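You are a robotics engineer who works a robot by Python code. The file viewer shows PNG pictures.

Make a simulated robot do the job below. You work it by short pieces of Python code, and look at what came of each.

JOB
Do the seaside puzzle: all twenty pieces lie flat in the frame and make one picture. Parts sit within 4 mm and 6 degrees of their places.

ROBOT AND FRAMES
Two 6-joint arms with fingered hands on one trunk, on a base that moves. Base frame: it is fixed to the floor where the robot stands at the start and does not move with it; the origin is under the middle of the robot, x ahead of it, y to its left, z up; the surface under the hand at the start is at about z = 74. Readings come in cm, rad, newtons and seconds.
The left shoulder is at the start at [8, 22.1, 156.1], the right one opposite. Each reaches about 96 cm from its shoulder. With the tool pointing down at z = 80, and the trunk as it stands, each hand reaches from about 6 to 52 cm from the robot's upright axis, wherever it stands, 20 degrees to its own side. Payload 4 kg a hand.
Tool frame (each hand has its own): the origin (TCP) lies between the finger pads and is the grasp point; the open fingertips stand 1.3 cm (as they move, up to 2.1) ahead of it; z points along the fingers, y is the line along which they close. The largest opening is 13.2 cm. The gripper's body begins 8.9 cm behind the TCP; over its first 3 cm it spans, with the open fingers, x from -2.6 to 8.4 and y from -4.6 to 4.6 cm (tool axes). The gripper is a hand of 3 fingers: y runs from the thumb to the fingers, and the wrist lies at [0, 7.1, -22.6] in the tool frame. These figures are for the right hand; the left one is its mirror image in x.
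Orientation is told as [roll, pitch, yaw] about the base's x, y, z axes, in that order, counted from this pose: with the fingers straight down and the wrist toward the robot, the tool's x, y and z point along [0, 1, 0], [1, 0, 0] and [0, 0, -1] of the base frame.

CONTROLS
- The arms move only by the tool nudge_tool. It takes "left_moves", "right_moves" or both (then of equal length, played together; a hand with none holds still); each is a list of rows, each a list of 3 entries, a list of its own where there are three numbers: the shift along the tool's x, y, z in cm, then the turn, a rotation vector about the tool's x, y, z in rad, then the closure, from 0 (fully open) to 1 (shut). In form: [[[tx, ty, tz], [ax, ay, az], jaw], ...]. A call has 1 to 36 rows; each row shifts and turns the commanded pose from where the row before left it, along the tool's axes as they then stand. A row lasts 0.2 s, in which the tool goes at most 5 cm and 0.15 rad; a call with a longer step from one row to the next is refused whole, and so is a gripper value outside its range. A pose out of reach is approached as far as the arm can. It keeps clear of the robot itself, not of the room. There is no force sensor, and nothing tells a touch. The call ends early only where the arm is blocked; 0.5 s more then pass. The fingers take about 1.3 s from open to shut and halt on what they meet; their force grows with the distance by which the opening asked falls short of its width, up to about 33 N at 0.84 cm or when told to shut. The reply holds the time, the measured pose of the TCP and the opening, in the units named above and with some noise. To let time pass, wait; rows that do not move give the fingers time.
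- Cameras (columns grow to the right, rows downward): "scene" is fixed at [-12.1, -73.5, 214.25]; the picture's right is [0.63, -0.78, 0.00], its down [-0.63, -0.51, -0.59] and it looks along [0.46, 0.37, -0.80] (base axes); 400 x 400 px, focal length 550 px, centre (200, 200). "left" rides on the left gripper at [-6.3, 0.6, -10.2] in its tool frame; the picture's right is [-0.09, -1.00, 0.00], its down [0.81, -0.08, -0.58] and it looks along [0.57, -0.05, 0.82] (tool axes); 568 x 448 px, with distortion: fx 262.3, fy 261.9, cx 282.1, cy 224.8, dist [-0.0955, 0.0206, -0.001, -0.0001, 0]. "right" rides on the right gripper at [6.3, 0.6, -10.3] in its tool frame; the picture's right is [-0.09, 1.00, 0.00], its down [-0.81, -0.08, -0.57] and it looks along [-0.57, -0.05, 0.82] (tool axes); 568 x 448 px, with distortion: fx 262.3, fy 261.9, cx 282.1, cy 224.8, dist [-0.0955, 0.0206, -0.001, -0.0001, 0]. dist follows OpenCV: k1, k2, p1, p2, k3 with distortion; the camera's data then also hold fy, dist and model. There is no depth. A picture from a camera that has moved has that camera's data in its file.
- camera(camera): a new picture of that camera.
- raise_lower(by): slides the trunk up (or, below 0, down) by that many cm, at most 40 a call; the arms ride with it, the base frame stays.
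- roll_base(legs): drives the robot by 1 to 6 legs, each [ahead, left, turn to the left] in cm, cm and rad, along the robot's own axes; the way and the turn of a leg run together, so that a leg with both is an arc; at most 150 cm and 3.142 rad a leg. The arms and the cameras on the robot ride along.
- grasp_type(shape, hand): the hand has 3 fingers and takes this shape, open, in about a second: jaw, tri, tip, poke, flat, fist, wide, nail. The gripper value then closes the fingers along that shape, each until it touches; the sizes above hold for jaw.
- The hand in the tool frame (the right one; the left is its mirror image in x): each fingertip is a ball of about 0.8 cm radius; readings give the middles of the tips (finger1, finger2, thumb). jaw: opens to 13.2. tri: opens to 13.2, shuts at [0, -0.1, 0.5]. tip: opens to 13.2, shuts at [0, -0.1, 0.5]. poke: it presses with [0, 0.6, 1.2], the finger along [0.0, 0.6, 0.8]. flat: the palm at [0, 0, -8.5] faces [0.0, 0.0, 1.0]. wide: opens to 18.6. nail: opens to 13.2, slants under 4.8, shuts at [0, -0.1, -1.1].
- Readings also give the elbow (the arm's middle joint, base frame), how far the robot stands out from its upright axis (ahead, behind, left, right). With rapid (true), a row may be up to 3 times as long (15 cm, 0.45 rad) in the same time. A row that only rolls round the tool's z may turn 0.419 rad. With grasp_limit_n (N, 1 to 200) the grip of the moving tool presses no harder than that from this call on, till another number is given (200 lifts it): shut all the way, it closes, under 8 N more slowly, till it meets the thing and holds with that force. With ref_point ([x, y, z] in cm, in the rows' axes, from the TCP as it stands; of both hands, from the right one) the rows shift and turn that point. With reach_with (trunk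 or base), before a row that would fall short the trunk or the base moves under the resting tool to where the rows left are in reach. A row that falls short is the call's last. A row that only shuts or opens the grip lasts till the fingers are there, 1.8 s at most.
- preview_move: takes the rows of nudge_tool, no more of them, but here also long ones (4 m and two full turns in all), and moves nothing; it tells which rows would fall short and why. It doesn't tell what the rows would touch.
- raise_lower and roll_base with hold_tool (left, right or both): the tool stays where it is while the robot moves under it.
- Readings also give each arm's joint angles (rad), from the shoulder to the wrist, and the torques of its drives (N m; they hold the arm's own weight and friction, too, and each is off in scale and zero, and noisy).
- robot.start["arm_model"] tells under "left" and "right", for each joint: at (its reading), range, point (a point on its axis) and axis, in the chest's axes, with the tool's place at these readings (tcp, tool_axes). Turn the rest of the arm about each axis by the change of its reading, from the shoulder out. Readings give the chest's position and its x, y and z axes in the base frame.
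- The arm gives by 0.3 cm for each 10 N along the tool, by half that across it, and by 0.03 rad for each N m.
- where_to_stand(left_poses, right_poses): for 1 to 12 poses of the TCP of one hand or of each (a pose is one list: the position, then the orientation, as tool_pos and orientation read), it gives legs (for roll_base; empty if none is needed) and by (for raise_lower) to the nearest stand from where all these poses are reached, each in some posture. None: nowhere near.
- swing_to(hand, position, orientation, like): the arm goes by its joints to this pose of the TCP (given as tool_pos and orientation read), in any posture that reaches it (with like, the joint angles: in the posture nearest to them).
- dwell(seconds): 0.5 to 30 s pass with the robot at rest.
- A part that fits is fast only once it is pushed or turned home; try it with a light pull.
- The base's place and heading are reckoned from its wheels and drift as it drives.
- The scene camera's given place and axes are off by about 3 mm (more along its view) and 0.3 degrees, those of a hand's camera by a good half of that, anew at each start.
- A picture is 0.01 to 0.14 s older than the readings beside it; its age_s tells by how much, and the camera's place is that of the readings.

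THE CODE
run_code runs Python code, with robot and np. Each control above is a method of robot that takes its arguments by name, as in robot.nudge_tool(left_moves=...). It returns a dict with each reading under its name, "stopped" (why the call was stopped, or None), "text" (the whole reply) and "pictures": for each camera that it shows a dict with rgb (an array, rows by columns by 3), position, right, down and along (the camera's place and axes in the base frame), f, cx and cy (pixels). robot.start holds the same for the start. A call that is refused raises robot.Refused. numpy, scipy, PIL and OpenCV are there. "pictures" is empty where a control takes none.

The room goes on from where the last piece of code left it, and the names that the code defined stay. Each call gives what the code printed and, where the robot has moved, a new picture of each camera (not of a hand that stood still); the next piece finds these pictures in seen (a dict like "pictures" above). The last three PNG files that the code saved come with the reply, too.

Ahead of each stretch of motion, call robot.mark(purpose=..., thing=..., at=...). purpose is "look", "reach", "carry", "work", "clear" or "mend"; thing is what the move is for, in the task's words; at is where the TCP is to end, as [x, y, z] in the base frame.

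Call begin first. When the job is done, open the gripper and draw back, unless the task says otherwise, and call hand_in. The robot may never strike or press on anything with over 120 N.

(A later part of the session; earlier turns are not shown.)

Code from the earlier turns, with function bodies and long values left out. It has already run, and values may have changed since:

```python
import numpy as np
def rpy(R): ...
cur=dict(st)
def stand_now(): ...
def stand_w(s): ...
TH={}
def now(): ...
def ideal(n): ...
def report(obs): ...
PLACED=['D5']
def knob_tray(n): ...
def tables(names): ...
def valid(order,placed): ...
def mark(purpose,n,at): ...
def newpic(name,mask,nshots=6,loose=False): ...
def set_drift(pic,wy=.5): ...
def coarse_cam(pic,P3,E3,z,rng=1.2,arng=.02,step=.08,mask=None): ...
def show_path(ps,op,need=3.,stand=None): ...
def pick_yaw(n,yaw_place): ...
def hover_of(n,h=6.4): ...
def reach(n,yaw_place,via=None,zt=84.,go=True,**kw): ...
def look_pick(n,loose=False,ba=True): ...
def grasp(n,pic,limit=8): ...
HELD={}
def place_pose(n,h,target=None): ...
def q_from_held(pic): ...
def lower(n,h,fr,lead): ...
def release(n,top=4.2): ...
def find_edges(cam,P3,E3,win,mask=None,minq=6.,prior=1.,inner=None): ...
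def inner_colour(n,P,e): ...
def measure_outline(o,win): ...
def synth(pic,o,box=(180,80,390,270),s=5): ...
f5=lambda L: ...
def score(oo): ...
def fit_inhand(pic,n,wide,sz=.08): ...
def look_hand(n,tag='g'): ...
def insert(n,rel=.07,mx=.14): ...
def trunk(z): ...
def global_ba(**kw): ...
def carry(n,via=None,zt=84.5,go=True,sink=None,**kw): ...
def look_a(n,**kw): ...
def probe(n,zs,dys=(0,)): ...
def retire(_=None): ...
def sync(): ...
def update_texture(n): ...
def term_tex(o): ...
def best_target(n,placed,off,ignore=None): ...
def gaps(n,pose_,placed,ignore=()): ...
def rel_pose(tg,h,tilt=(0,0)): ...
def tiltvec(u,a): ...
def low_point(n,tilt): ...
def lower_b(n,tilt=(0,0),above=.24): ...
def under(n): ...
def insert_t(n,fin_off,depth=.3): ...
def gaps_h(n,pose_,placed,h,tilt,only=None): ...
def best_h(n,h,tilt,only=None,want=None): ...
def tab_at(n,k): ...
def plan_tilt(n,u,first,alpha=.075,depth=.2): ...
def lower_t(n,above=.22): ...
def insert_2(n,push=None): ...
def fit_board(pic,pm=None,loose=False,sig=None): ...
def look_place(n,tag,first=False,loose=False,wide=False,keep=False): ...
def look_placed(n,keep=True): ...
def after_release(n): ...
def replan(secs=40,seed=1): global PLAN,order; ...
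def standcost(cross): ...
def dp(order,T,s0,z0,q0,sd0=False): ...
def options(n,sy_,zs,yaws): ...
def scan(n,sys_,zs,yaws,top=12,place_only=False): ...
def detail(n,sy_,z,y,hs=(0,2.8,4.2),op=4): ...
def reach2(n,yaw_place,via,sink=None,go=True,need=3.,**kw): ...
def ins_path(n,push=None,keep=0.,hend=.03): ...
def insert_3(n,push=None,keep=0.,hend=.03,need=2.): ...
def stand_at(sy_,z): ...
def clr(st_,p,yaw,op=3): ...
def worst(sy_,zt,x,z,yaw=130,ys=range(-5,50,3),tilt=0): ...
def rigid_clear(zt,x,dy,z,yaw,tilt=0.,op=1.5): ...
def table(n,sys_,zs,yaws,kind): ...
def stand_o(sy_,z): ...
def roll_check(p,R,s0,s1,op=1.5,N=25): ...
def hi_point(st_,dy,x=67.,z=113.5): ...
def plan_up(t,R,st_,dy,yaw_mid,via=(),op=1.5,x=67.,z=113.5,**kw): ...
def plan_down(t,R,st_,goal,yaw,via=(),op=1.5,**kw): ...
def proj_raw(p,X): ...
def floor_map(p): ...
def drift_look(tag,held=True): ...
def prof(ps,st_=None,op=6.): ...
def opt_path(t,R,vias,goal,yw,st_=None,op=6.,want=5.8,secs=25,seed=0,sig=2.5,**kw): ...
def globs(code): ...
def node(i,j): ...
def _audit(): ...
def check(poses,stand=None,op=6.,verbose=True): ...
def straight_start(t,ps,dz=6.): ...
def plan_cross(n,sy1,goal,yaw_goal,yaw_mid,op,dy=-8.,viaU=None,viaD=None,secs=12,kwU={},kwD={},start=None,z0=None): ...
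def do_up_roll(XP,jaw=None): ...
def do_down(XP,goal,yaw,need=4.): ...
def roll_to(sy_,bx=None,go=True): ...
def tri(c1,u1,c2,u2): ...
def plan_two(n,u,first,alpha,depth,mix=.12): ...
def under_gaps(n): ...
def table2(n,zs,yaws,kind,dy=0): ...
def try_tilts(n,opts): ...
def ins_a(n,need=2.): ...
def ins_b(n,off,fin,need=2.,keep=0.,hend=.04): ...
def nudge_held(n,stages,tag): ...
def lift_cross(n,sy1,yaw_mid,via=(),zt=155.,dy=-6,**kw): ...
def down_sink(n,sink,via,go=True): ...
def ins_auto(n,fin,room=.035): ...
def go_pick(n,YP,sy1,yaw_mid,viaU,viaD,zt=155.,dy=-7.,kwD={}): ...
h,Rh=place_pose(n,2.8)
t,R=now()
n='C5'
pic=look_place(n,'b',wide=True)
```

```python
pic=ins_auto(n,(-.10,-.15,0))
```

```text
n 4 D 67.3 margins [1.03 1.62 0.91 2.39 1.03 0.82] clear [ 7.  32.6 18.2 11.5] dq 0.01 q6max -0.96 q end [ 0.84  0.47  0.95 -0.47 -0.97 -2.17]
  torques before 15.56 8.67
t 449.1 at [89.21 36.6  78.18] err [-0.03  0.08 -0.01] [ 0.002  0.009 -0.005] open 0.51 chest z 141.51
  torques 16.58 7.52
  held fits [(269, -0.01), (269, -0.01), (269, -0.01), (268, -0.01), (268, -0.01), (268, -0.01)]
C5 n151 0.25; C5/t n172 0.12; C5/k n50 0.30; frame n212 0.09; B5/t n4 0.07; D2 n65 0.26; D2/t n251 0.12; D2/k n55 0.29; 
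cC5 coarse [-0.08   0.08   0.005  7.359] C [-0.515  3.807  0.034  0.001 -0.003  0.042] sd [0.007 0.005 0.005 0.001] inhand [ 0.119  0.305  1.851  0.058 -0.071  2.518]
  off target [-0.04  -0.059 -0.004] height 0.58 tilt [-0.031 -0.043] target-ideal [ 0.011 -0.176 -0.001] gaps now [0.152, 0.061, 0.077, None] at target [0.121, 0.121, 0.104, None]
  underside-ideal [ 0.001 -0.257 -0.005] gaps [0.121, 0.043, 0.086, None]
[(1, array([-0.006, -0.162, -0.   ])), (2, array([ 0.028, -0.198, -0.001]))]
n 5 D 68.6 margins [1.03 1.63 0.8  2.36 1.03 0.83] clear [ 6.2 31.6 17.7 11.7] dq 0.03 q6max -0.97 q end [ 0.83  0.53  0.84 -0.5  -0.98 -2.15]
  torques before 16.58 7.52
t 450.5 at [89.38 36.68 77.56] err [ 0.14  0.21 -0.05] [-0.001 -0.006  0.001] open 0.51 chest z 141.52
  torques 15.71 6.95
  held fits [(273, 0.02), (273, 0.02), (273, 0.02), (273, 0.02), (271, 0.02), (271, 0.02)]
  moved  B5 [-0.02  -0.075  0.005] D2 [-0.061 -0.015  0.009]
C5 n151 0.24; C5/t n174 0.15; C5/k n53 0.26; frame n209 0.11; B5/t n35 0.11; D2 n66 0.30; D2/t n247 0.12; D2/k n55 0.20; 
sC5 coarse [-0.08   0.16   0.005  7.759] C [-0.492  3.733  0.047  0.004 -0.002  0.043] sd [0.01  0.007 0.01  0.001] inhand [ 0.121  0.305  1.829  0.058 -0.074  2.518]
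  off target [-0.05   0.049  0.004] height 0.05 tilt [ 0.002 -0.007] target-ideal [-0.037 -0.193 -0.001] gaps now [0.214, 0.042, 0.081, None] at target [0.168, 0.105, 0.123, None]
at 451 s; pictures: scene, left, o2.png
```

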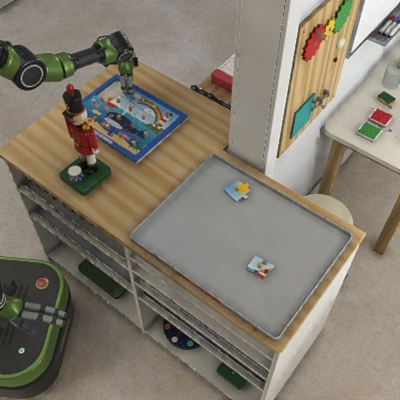

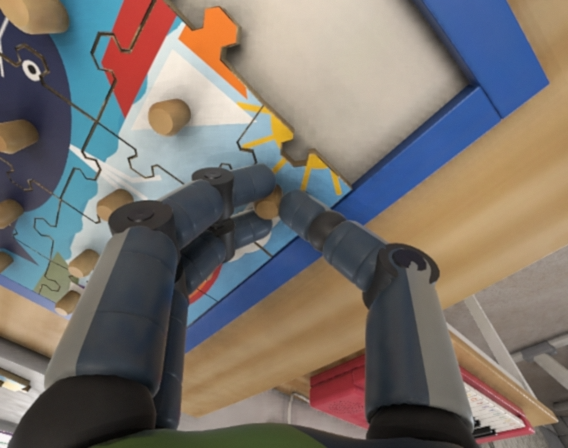

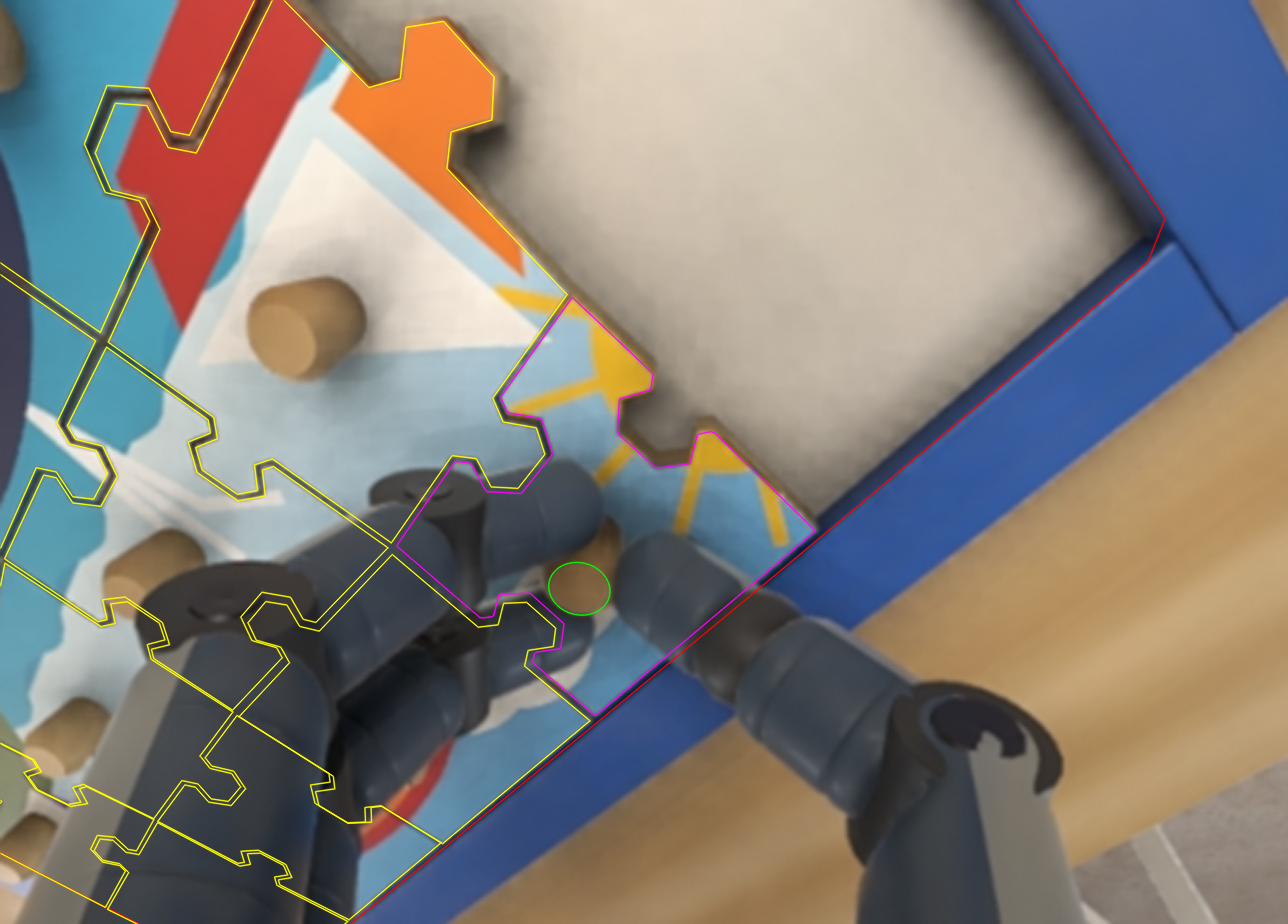

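```python
release(n); after_release(n)
```

```text
moved  B5 [ 0.015  0.08  -0.001] D2 [0.026 0.053 0.005] C5 [ 0.068  0.097 -0.001]
frame n195 0.11; B5/t n140 0.08; D2 n70 0.21; D2/t n252 0.08; D2/k n55 0.15; C5 n68 0.21; C5/t n221 0.10; C5/k n55 0.21; 
rC5 C [-0.529  3.763 -0.016  0.004 -0.001  0.042] piece-ideal [-0.019 -0.047  0.002] height 0.04+-0.03 tilt [-0.    -0.001] gaps [0.15, 0.069, 0.075, None]
release shift in tool [-0.04  -0.111] -0.001
D5 -0.01 -0.01 +0.008  D4 -0.00 -0.05 +0.000  B2 -0.01 -0.01 +0.003  C1 -0.02 -0.07 +0.003  A1 -0.04 -0.07 -0.003  A4 -0.02 -0.13 +0.008  D3 -0.05 -0.11 +0.004  A3 -0.08 -0.04 +0.002  B1 -0.11 -0.14 -0.001  B3 -0.05 -0.11 +0.005  B4 -0.01 -0.04 -0.003  D1 -0.10 -0.02 +0.006  C3 -0.08 -0.08 -0.001  C2 -0.05 -0.13 -0.009  B5 -0.02 -0.17 +0.002  A5 -0.06 +0.05 +0.001  D2 -0.02 -0.13 +0.003  C5 -0.02 -0.05 +0.002
at 453 s; pictures: scene, left, o3.png
```

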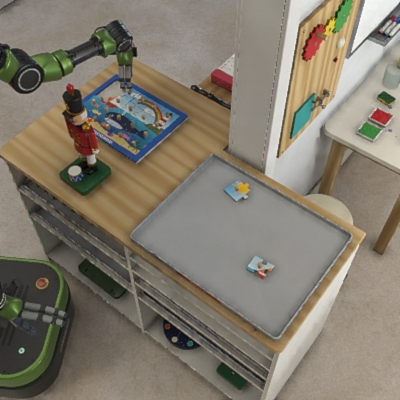

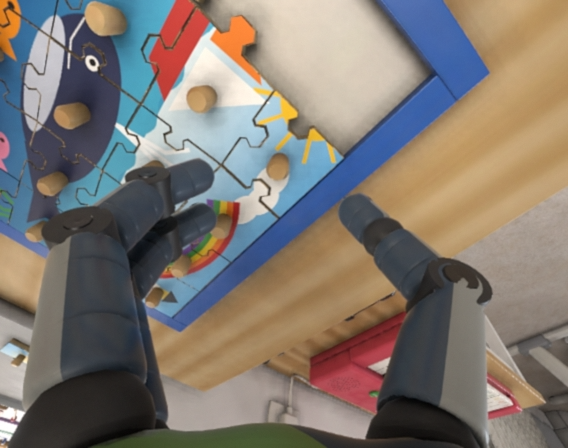

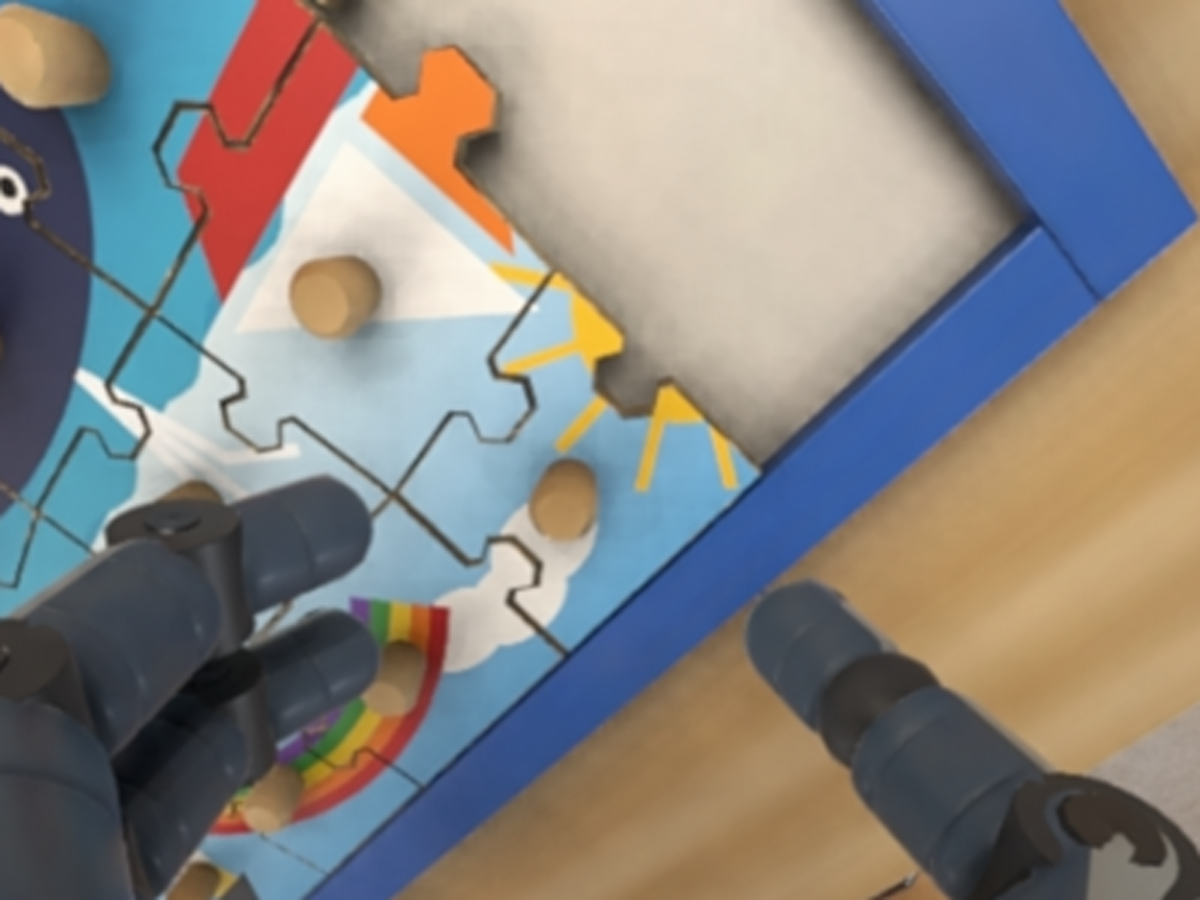

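```python
import inspect
print(now()[0], stand_w(stand_now()))
print(hover_of('C4'), np.degrees(pick_yaw('C4',-138)) if abs(pick_yaw('C4',-138))<7 else pick_yaw('C4',-138))
```

```text
[89.36623083 36.53842167 81.75761311] (np.float64(7.66684736534818), np.float64(41.06731744704084), np.float64(-0.9991776797117451), np.float64(141.51))
[ 56.43532544 -40.47790982  81.55934073] 15.021784040173625
at 453 s; pictures: none, as the robot has not moved
```

```python
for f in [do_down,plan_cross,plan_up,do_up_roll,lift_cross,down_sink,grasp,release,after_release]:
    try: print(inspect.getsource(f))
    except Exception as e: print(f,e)
print(pick_yaw('C4',np.radians(-138)), pick_yaw('C4',-138))
table('C4',[-20,-15,-11,-7],[155],range(-165,-110,8),'pick')
table('C4',[40,43,46],[155,150,146],range(-165,-110,8),'place')
```

```text
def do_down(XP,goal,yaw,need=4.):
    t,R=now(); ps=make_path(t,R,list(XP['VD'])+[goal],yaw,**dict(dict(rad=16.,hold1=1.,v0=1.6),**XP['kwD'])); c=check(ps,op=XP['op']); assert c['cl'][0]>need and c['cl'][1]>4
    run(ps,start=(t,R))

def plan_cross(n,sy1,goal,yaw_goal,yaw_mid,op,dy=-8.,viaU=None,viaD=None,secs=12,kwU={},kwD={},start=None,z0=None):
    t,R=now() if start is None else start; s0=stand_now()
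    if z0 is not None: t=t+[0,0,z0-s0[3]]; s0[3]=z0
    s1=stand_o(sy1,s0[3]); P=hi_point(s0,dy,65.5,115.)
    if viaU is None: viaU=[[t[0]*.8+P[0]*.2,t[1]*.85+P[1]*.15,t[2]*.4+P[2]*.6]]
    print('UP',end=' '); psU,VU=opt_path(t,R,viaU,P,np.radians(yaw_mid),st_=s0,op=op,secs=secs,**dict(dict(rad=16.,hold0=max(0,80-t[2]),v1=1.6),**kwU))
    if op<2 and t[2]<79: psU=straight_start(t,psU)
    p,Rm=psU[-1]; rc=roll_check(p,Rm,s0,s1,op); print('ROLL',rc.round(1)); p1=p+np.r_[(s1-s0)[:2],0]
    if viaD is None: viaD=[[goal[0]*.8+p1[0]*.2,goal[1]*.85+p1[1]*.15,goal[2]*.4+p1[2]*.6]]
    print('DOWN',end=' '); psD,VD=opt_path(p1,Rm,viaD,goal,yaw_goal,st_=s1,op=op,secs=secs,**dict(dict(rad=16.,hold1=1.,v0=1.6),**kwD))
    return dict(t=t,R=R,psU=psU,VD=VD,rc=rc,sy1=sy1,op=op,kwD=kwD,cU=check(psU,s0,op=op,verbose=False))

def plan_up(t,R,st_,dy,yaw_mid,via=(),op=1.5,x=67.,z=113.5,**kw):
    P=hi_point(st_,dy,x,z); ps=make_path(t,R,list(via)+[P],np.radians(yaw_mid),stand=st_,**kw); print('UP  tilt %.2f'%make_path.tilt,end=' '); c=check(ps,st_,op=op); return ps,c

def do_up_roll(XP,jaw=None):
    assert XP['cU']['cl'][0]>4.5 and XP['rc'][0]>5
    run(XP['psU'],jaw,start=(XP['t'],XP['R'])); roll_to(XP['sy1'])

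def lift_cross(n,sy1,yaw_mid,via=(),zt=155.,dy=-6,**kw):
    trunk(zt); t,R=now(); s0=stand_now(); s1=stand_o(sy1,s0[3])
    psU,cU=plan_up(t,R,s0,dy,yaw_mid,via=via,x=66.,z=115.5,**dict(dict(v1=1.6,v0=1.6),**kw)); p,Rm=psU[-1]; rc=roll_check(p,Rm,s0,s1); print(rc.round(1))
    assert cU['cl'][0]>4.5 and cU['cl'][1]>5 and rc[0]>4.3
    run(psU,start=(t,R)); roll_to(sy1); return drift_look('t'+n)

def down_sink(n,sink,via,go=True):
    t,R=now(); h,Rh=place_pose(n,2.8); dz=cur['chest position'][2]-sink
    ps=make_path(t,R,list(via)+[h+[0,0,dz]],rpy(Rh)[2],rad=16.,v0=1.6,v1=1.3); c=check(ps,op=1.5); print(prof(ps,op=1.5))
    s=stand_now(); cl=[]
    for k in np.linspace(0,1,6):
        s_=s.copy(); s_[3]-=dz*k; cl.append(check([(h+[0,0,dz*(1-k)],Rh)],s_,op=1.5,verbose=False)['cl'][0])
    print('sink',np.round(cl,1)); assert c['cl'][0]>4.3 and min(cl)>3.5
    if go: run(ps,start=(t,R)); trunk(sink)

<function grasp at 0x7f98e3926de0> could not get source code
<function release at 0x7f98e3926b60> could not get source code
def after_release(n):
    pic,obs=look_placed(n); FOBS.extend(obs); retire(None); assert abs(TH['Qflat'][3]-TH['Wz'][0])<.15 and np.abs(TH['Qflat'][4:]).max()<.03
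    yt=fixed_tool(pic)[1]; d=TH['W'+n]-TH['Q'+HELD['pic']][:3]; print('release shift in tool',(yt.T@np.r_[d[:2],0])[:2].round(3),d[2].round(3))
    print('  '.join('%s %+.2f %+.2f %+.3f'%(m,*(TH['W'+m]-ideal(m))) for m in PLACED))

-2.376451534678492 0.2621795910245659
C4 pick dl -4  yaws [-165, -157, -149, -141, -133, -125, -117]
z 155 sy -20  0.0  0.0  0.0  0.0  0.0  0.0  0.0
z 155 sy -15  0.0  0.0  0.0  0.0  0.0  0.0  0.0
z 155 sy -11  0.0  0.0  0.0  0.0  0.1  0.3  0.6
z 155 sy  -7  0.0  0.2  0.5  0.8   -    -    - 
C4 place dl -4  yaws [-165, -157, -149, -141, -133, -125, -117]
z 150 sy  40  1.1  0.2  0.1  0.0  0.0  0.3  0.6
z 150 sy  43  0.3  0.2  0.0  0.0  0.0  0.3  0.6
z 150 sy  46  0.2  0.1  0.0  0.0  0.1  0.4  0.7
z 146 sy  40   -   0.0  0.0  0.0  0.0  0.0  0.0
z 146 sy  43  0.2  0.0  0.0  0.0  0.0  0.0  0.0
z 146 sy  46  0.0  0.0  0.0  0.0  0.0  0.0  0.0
at 453 s; pictures: none, as the robot has not moved
```

```python
n='C4'; YP=np.radians(-140)
XP0=plan_cross(n,-12,hover_of(n),pick_yaw(n,YP),-143,6.,dy=-7,viaU=[[76,37.,103.]],viaD=[[57,-34,97]],z0=154.8,secs=8)
```

```text
UP tries 45 via [[79.2, 37.0, 103.4]] len 31 tilt 0.00 n 9 D 64.7 margins [1.04 1.14 0.25 2.23 0.14 0.6 ] clear [10.  31.8 33.4  3.7] dq 0.21 q6max -1.16 q end [ 0.62 -0.01  2.31 -0.63 -1.86 -2.4 ]
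[10.9 10.5 10.2 10.1 10.4 11.  10.9 10.1 10. ]
ROLL [ 6.2 19.5 33.4  3.7]
DOWN tries 57 via [[60.2, -31.4, 97.9]] len 39 tilt 0.00 n 11 D 64.0 margins [1.28 1.04 0.28 2.16 0.17 0.66] clear [34.2 19.8 21.1  1.5] dq 0.16 q6max -1.42 q end [ 0.07  0.09  1.17 -0.7  -1.42 -1.28]
[34.2 34.4 34.5 34.5 34.5 34.6 34.9 35.6 36.5 37.3 37.8]
at 453 s; pictures: none, as the robot has not moved
```

```python
XP=go_pick(n,YP,-12,yaw_mid=-143,viaU=[[79.2,37.0,103.4]],viaD=[[60.2,-31.4,97.9]])
do_down(XP,hover_of(n),pick_yaw(n,YP))
pic=look_pick(n,loose=True)
```

```text
trunk 154.53 tcp [89.38, 36.5, 95.25]
UP  tilt 0.00 n 9 D 64.1 margins [1.04 1.15 0.25 2.23 0.14 0.6 ] clear [ 9.9 31.7 33.2  3.8] dq 0.20 q6max -1.18 q end [ 0.62 -0.    2.32 -0.63 -1.87 -2.4 ]
[ 6.1 19.5 33.1  3.8]
t 457.2 at [ 65.5   37.21 115.  ] err [0.07 0.55 0.  ] [ 0.002  0.002 -0.003] open 5.87 chest z 154.67
roll dx 0.7 dy -58.4 leg 49.55 -30.99 heading -0.9992
t 461.1 base [5.96, -17.76, -1.054] stand_w [  8.021 -17.78   -1.012 154.53 ] tcp [63.49, -22.36, 115.03]
n 11 D 63.5 margins [1.27 1.04 0.28 2.16 0.17 0.64] clear [34.7 19.8 21.1  1.5] dq 0.16 q6max -1.43 q end [ 0.09  0.08  1.2  -0.7  -1.43 -1.29]
t 463.8 at [ 56.34 -40.36  81.65] err [-0.1   0.12  0.09] [ 0.001 -0.    -0.003] open 5.87 chest z 154.6
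BA 18s size [5.805 6.21 ] g [0.133] z [75.16] mount [0.211 0.004 0.177 0.002 0.004 0.002] F [79.694 34.038 -0.006] Fz [75.722] Fdim [11.682 15.59   1.973  0.759] c [0.068] Wz [75.787] sd c [0.008] sd g [0.003]
hC4 coarse [ 0.    -0.24  -0.005 23.328] C [2.767 2.666 0.005 0.003 0.001 0.045] tex 169 K [0.02 0.01]
C4 n257 0.12; C4/k n53 0.18; 
knob in tool [0.31 0.28 6.48]
at 464 s; pictures: scene, right, left, o1.png
```

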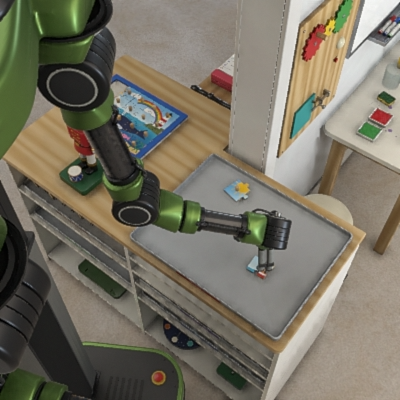

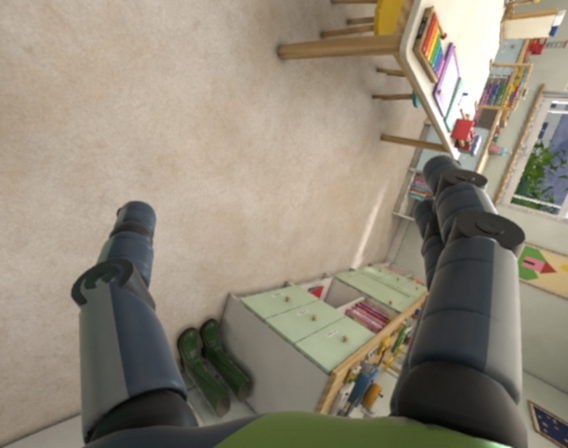

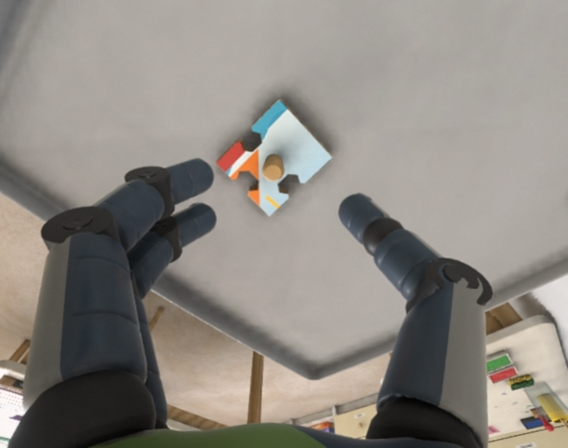

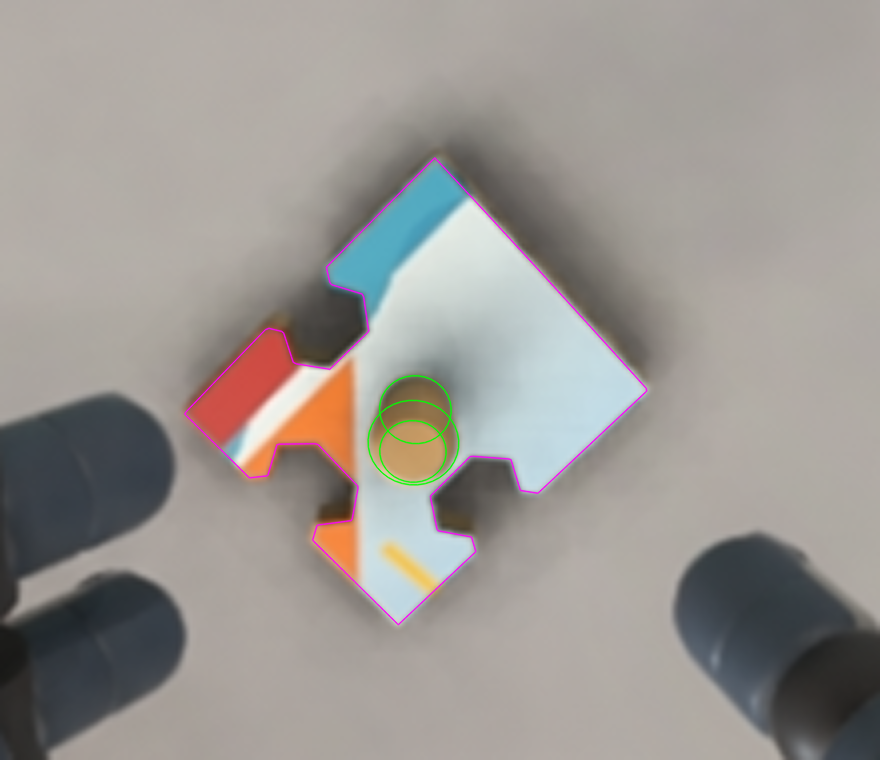

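```python
grasp(n,pic); print(HELD['c'])
```

```text
n 5 D 67.3 margins [1.77 1.24 0.91 2.14 0.61 1.73] clear [38.  30.5 16.6  3. ] dq 0.07 q6max -1.29 q end [ 0.09  0.16  0.95 -0.72 -1.29 -1.18]
t 467.6 grip 0.23 [[-1.19, 1.14, 0.63], [1.21, 0.7, 0.55], [-0.09, -0.81, 0.41]] torques 8.61 6.57
  held fits [(205, 0.1), (204, 0.1), (203, 0.1), (171, 0.06), (170, 0.05), (145, 0.01)]
C4 n132 0.11; C4/t n59 0.07; C4/k n46 0.12; 
inhand [ 0.06   0.428  1.654 -0.001 -0.043  2.404]
[0.03128086 0.53002658 1.65763194]
at 468 s; pictures: scene, left, o1.png
```

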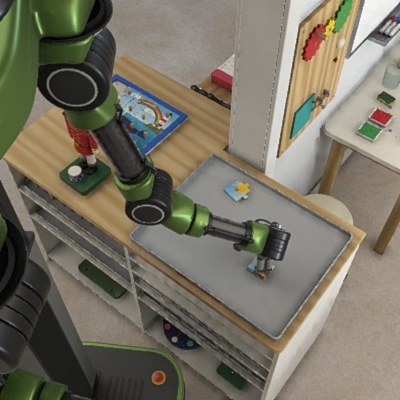

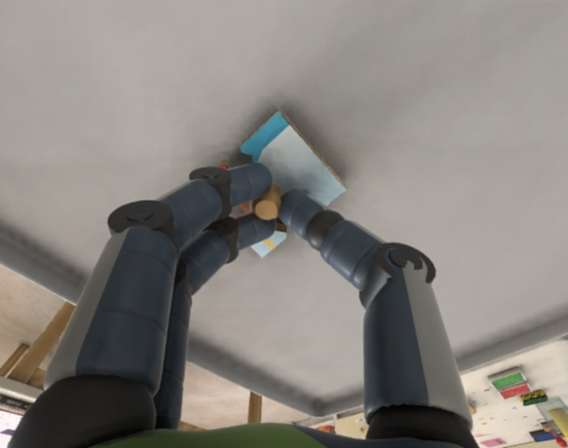

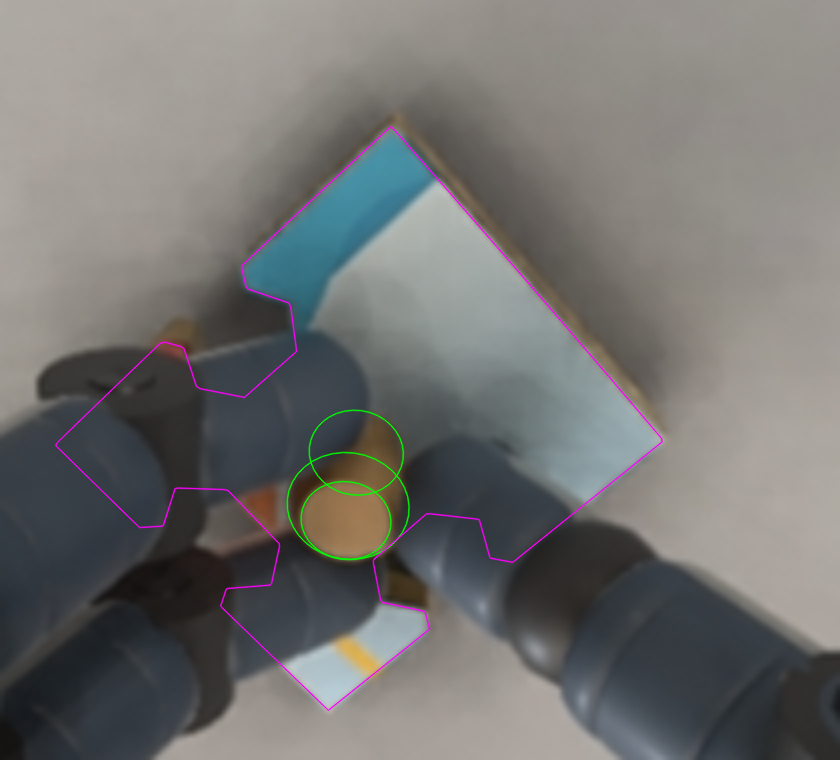

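```python
h,Rh=place_pose(n,2.8); t,R=now(); mark('carry',n,h-[0,0,2.8])
pic=lift_cross(n,44,-143,via=[[t[0]+.3,t[1]+.5,90.]],zt=cur['chest position'][2],hold0=3.,v0=1.2,rad=14.)
probe(n,[154.5,151,148,145])
```

```text
UP  tilt 0.00 n 12 D 66.2 margins [1.2  1.05 0.24 2.14 0.14 0.56] clear [34.2 19.7 18.   1.7] dq 0.19 q6max -1.33 q end [ 0.67  0.    2.32 -0.61 -1.86 -2.44]
[ 4.8 19.6 33.2  4. ]
t 470.5 at [ 63.75 -20.84 115.64] err [-0.04  0.19  0.14] [-0.007  0.004  0.003] open 0.2 chest z 154.64
roll dx 0.3 dy 55.9 leg -47.14 29.96 heading -1.0101
t 474.3 base [9.49, 38.0, -1.062] stand_w [  8.773  38.436  -1.023 154.53 ] tcp [67.08, 34.02, 115.49]
  held fits [(162, -0.02), (162, -0.02), (162, -0.02), (162, -0.02), (162, -0.02), (161, -0.02)]
  moved  C3 [ 0.044  0.015 -0.003] D2 [ 0.023  0.048 -0.001]
frame n248 0.08; 
coarse [-0.24  -0.88  -0.01   4.854] C [-0.333  3.877  0.135  0.001 -0.002  0.053] sd [0.08  0.098 0.064 0.001] DR [1.062 0.173 0.044] -> [1.379 0.693 0.048]
dy 0 z 154.5 n 2 D 72.0 margins [0.9  1.55 0.26 1.92 1.23 1.06] clear [ 9.5 37.  17.3 10.9] dq 0.42 q6max -0.60 q end [ 0.97  0.57  0.3  -0.95 -0.6  -1.65]
dy 0 z 151 n 2 D 69.4 margins [0.9  1.48 0.72 2.16 1.11 0.93] clear [ 8.8 37.  17.3  9.6] dq 0.19 q6max -0.79 q end [ 0.97  0.39  0.76 -0.7  -0.79 -1.96]
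dy 0 z 148 n 2 D 67.3 margins [0.9  1.44 0.91 2.23 1.02 0.85] clear [ 8.2 37.  17.3  9. ] dq 0.15 q6max -0.89 q end [ 0.97  0.33  0.95 -0.63 -0.89 -2.07]
dy 0 z 145 n 2 D 65.2 margins [0.9  1.42 1.06 2.28 0.94 0.79] clear [ 7.7 37.  17.3  8.6] dq 0.12 q6max -0.98 q end [ 0.97  0.29  1.1  -0.59 -0.98 -2.15]
at 474 s; pictures: scene, right, left, o2.png
```

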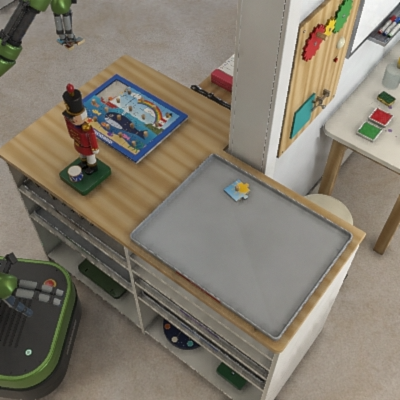

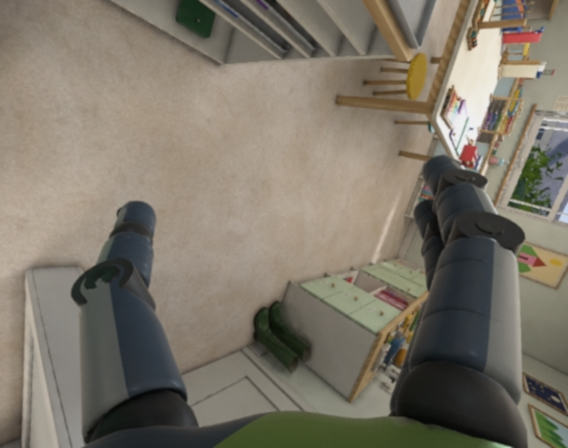

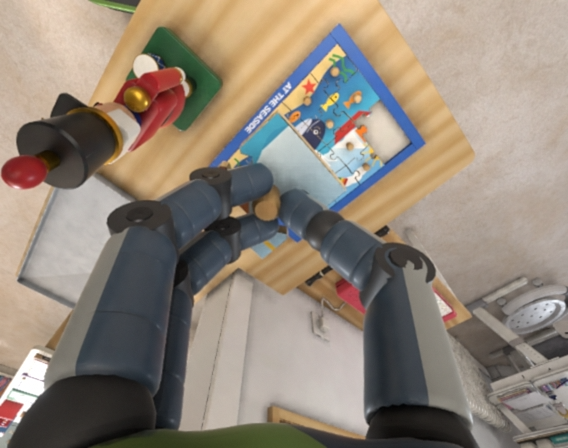

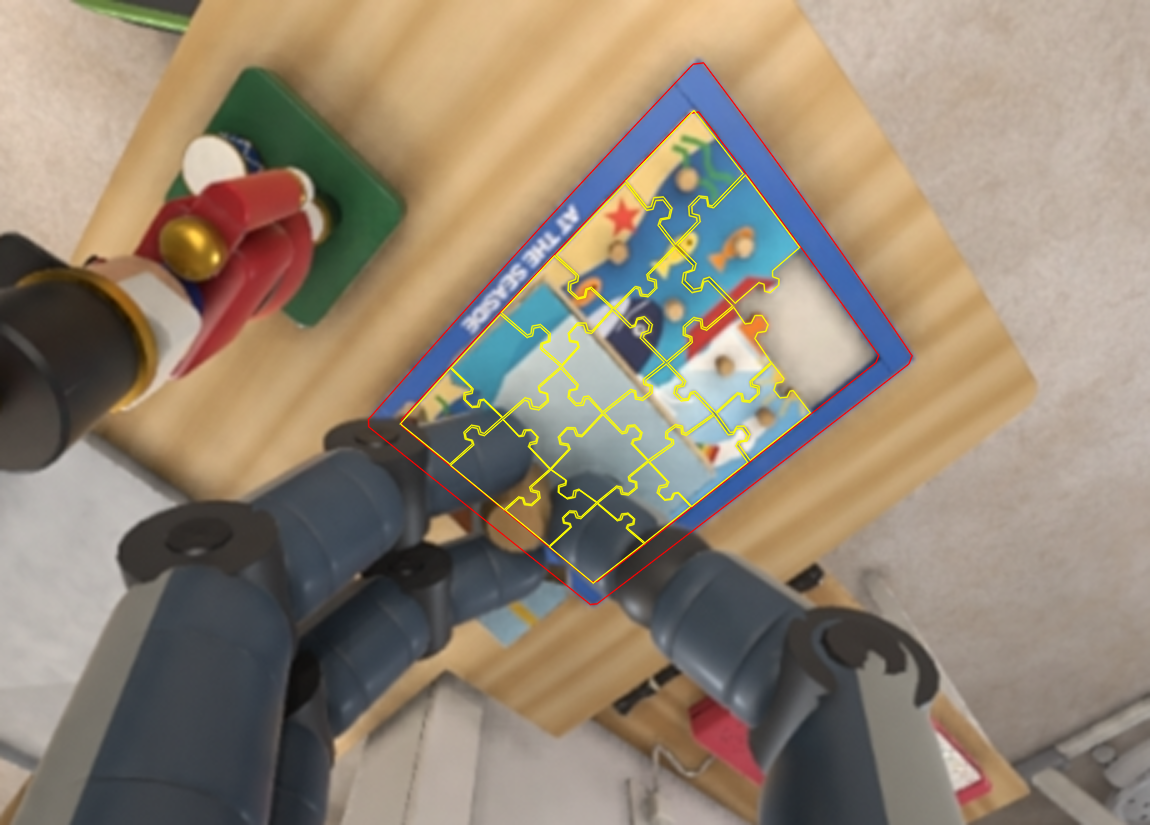

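```python
down_sink(n,148.5,[[76,42,104.]],go=False)
down_sink(n,148.5,[[76,42,104.]],go=True)
look_a(n,loose=True); pic=look_place(n,'a2',wide=True)
```

```text
n 10 D 64.9 margins [0.9  1.14 0.27 2.27 0.19 0.56] clear [ 9.5 37.7 25.9  3.8] dq 0.18 q6max -0.93 q end [ 0.97  0.26  1.11 -0.6  -0.93 -2.11]
[10.9 11.4 11.2 10.9 10.7 10.3  9.9  9.6  9.5  9.5]
sink [9.5 9.2 9.  8.9 8.9 8.6]
n 10 D 64.9 margins [0.9  1.14 0.27 2.27 0.19 0.56] clear [ 9.5 37.7 25.9  3.8] dq 0.18 q6max -0.93 q end [ 0.97  0.26  1.11 -0.6  -0.93 -2.11]
[10.9 11.4 11.2 10.9 10.7 10.3  9.9  9.6  9.5  9.5]
sink [9.5 9.2 9.  8.9 8.9 8.6]
t 476.9 at [84.02 41.83 86.23] err [ 0.2  -0.3  -0.13] [ 0.004  0.002 -0.   ] open 0.21 chest z 154.52
trunk 148.59 tcp [84.05, 41.69, 80.23]
  held fits [(168, 0.06), (168, 0.06), (167, 0.05), (167, 0.05), (167, 0.06), (167, 0.06)]
C4 n131 0.21; C4/t n65 0.11; C4/k n48 0.11; frame n212 0.10; A5 n49 0.36; A5/t n165 0.12; A5/k n54 0.15; D2/t n13 0.05; 
aC4 coarse [ 0.16  -0.24  -0.005  9.63 ] C [-0.874  4.961 -0.01   0.001 -0.     0.053] sd [0.015 0.004 0.009 0.001] inhand [ 0.134  0.457  1.612 -0.024 -0.056  2.424]
  off target [ 0.167 -0.236  0.021] height 2.89 tilt [-0.017 -0.053] target-ideal [-0.041 -0.008 -0.003] gaps now [None, -0.137, -0.247, 0.329] at target [None, 0.075, 0.075, 0.133]
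  held fits [(167, -0.0), (167, 0.0), (167, 0.0), (166, -0.0), (165, -0.0), (165, -0.0)]
C4 n133 0.21; C4/t n65 0.11; C4/k n48 0.11; frame n213 0.11; A5 n49 0.34; A5/t n165 0.13; A5/k n54 0.14; D2/t n13 0.04; 
a2C4 coarse [ 0.     0.    -0.005  9.66 ] C [-0.875  4.961 -0.01   0.001 -0.     0.053] sd [0.013 0.004 0.008 0.   ] inhand [ 0.134  0.456  1.614 -0.024 -0.056  2.424]
  off target [ 0.167 -0.235  0.021] height 2.89 tilt [-0.017 -0.053] target-ideal [-0.041 -0.008 -0.003] gaps now [None, -0.136, -0.247, 0.328] at target [None, 0.074, 0.074, 0.133]
at 478 s; pictures: scene, right, left, o2.png
```

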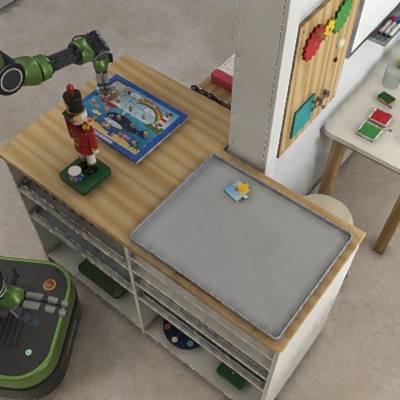

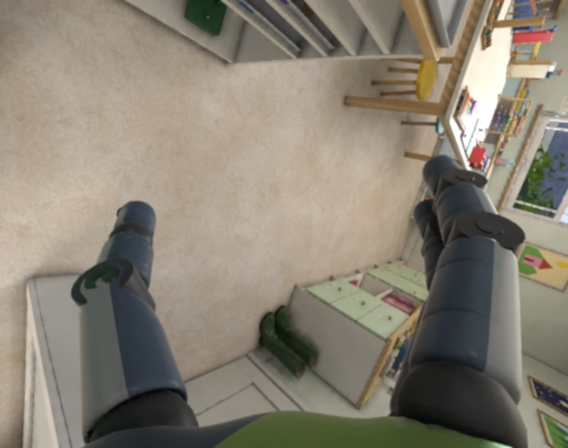

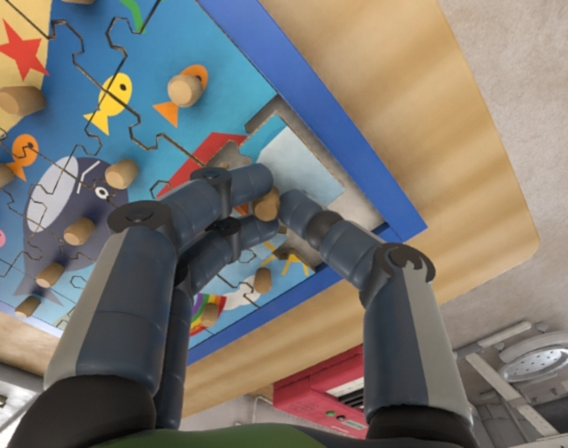

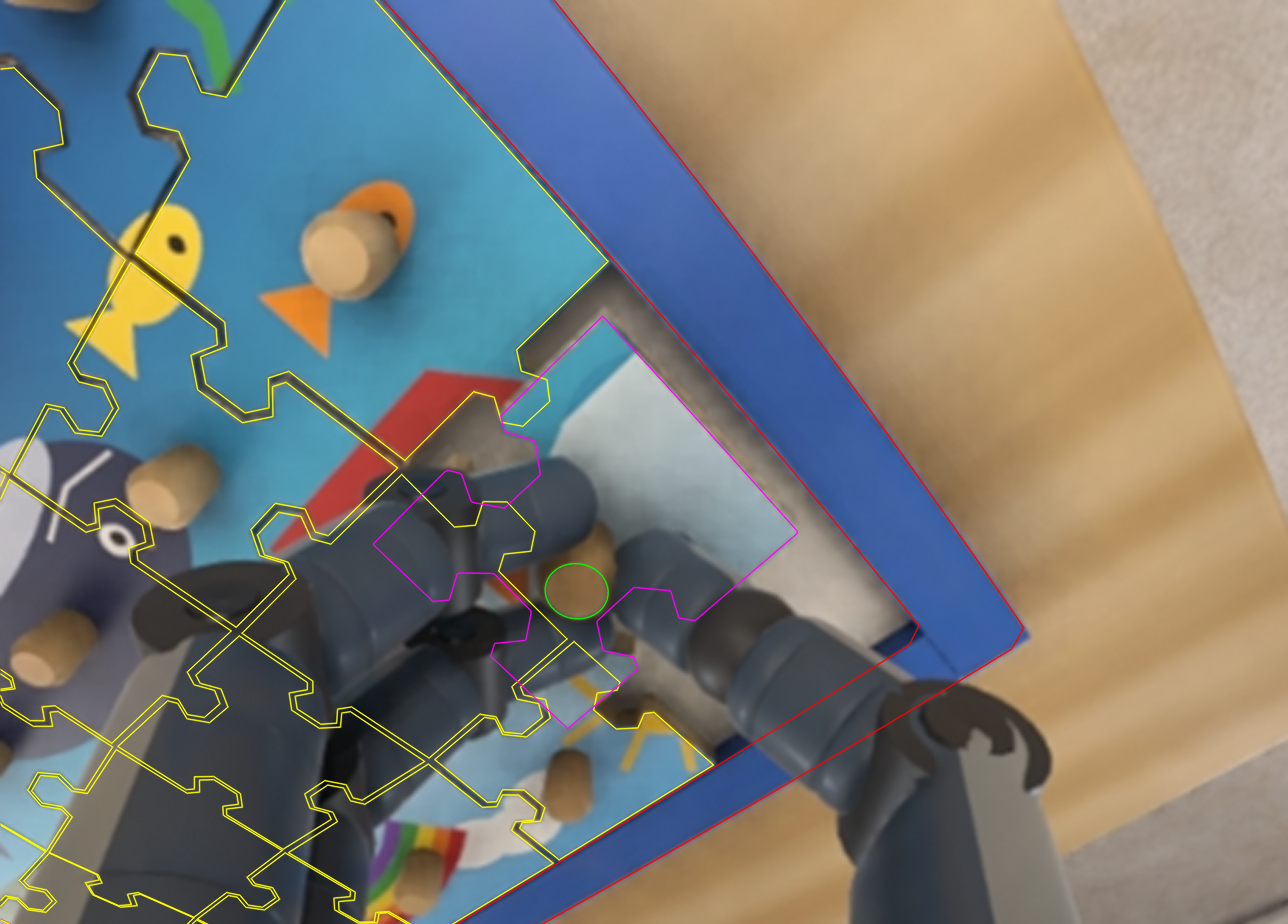

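```python
try_tilts(n,[((-1,0),[2],.07,.2),((-1,.3),[2],.06,.2),((-1,.5),[2],.06,.2),((-1,.3),[2],.08,.22)])
```

```text
[(1, array([-0.053, -0.102,  0.002])), (2, array([-0.061,  0.041, -0.001]))]
(-1, 0) 0.07  stage 1 [-0.04  -0.009 -0.003] gap 0.073 stage 2 [-0.051 -0.1    0.001] gap 0.125 he 0.64 lp 0.18 floor room 0.46 others tabs over top [np.float64(-0.07)]
     D 67.8 cl 8.1 margins [0.91 1.42 0.87 2.2  1.14 0.94] q6 -0.85
(-1, 0.3) 0.06  stage 1 [-0.04  -0.009 -0.003] gap 0.073 stage 2 [-0.051 -0.1    0.001] gap 0.125 he 0.62 lp 0.19 floor room 0.42 others tabs over top [np.float64(-0.06)]
     D 67.8 cl 8.1 margins [0.9  1.43 0.87 2.21 1.14 0.93] q6 -0.85
(-1, 0.5) 0.06  stage 1 [-0.04  -0.009 -0.003] gap 0.073 stage 2 [-0.051 -0.1    0.001] gap 0.125 he 0.61 lp 0.21 floor room 0.39 others tabs over top [np.float64(-0.04)]
     D 67.8 cl 8.1 margins [0.89 1.43 0.87 2.21 1.14 0.92] q6 -0.84
(-1, 0.3) 0.08  stage 1 [-0.04  -0.009 -0.003] gap 0.073 stage 2 [-0.051 -0.1    0.001] gap 0.125 he 0.63 lp 0.26 floor room 0.38 others tabs over top [np.float64(-0.03)]
     D 67.8 cl 8.1 margins [0.89 1.42 0.87 2.21 1.14 0.94] q6 -0.83
at 478 s; pictures: none, as the robot has not moved
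```

```python
plan_two(n,(-1,.45),[2],.08,.18,mix=.2)
lower_t(n)
pic=look_place(n,'b',wide=True)
plan_two(n,(-1,.45),[2],.08,.18,mix=.2)
under(n)
```

```text
stage 1 [-0.07   0.005 -0.005] gap 0.102 stage 2 [-0.051 -0.1    0.001] gap 0.125 he 0.67 lp 0.28 floor room 0.39 others tabs over top [np.float64(0.03)]
  stage 1 on the first side alone [-0.059  0.012 -0.001] gap 0.125
n 4 D 65.8 margins [0.89 1.4  1.02 2.25 1.11 0.9 ] clear [ 9.  37.8 18.1  8.4] dq 0.03 q6max -0.85 q end [ 0.98  0.26  1.06 -0.61 -0.85 -2.09]
t 479.4 at [83.89 42.03 78.55] err [ 0.11  0.04 -0.06] [-0.004 -0.003 -0.005] open 0.21 chest z 148.59
  torques 11.75 7.22
  held fits [(172, 0.02), (172, 0.02), (172, 0.02), (172, 0.02), (172, 0.02), (171, 0.02)]
C4 n129 0.18; C4/t n64 0.11; C4/k n52 0.20; frame n191 0.11; A5 n25 0.14; A5/t n164 0.14; A5/k n54 0.12; D2/t n6 0.12; 
bC4 coarse [-0.08   0.08  -0.005  8.938] C [-0.823  4.899  0.05   0.002 -0.     0.054] sd [0.012 0.003 0.008 0.   ] inhand [ 0.122  0.461  1.591 -0.026 -0.052  2.426]
  off target [-0.011  0.04  -0.001] height 1.27 tilt [-0.04 -0.07] target-ideal [-0.04  -0.01  -0.003] gaps now [None, 0.04, 0.117, 0.093] at target [None, 0.074, 0.075, 0.136]
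  stage 1 [-0.069  0.003 -0.005] gap 0.103 stage 2 [-0.049 -0.103  0.001] gap 0.125 he 0.67 lp 0.28 floor room 0.39 others tabs over top [np.float64(0.03)]
  stage 1 on the first side alone [-0.057  0.01  -0.001] gap 0.125
  underside off target [ 0.056 -0.008 -0.003] lowest point over neighbours 0.28 gaps [None, 0.045, 0.069, 0.121]
at 479 s; pictures: scene, left, o2.png
```

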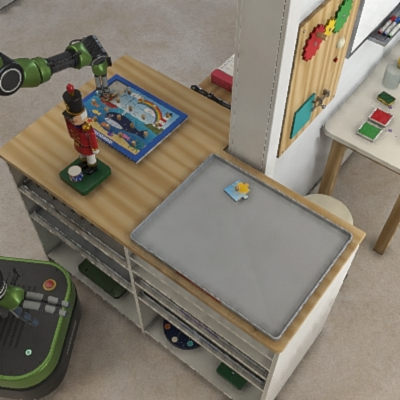

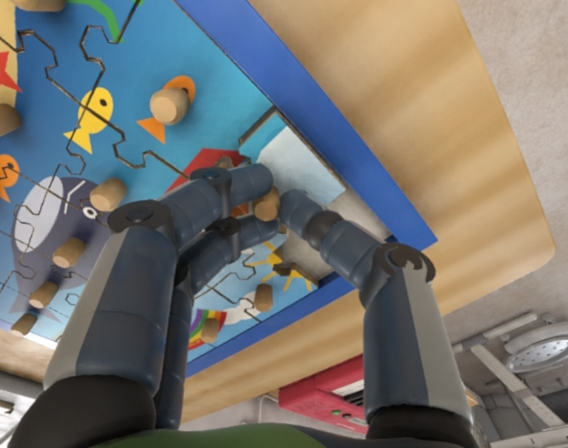

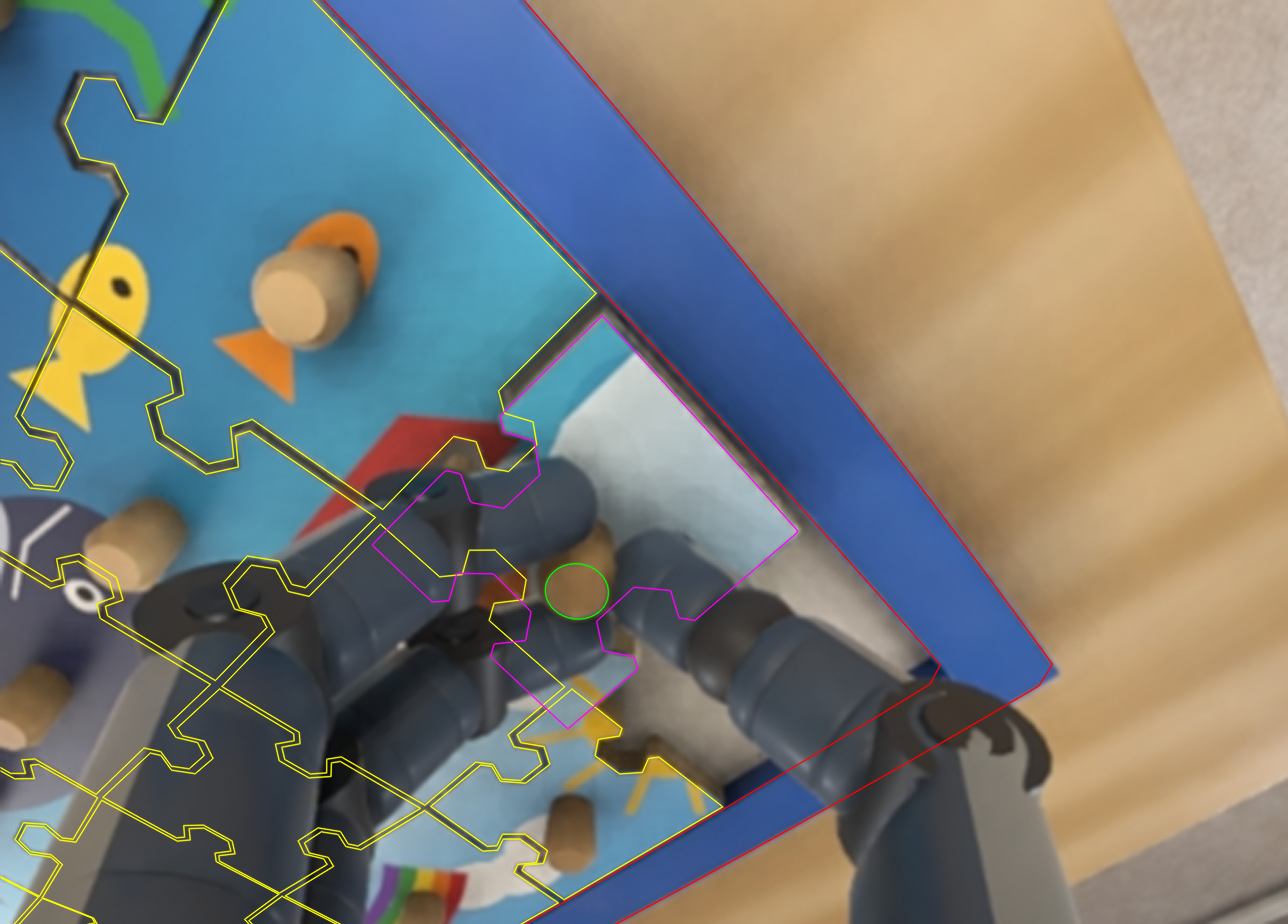

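```python
pic=ins_a(n)
```

```text
n 4 D 66.1 margins [0.89 1.4  1.   2.24 1.16 0.92] clear [ 8.8 38.1 17.5  8.4] dq 0.02 q6max -0.83 q end [ 0.98  0.26  1.03 -0.63 -0.83 -2.06]
  torques before 11.75 7.22
t 480.6 at [83.83 41.91 78.02] err [ 0.11 -0.01  0.03] [-0.    -0.002  0.003] open 0.21 chest z 148.59
  torques 11.93 8.22
  held fits [(184, 0.01), (184, 0.01), (184, 0.01), (184, 0.01), (184, 0.01), (184, 0.01)]
  moved  A5 [ 0.023 -0.064 -0.014]
C4 n131 0.15; C4/t n64 0.11; C4/k n45 0.16; frame n188 0.12; A5/t n164 0.14; A5/k n55 0.17; D2/t n9 0.06; 
cC4 coarse [0.    0.    0.005 8.978] C [-0.892  4.896 -0.111  0.002  0.001  0.052] sd [0.017 0.003 0.009 0.001] inhand [ 0.112  0.461  1.581 -0.026 -0.049  2.424]
  off target [-0.064  0.016  0.009] height 0.6 tilt [-0.033 -0.072] target-ideal [-0.036 -0.084 -0.005] gaps now [None, 0.084, 0.027, 0.19] at target [None, 0.112, 0.118, 0.205]
  underside-ideal [-0.049 -0.091  0.004] gaps [None, 0.114, 0.078, 0.212]
[(1, array([-0.058, -0.096,  0.002])), (2, array([-0.025, -0.083, -0.004]))]
at 481 s; pictures: scene, left, o2.png
```

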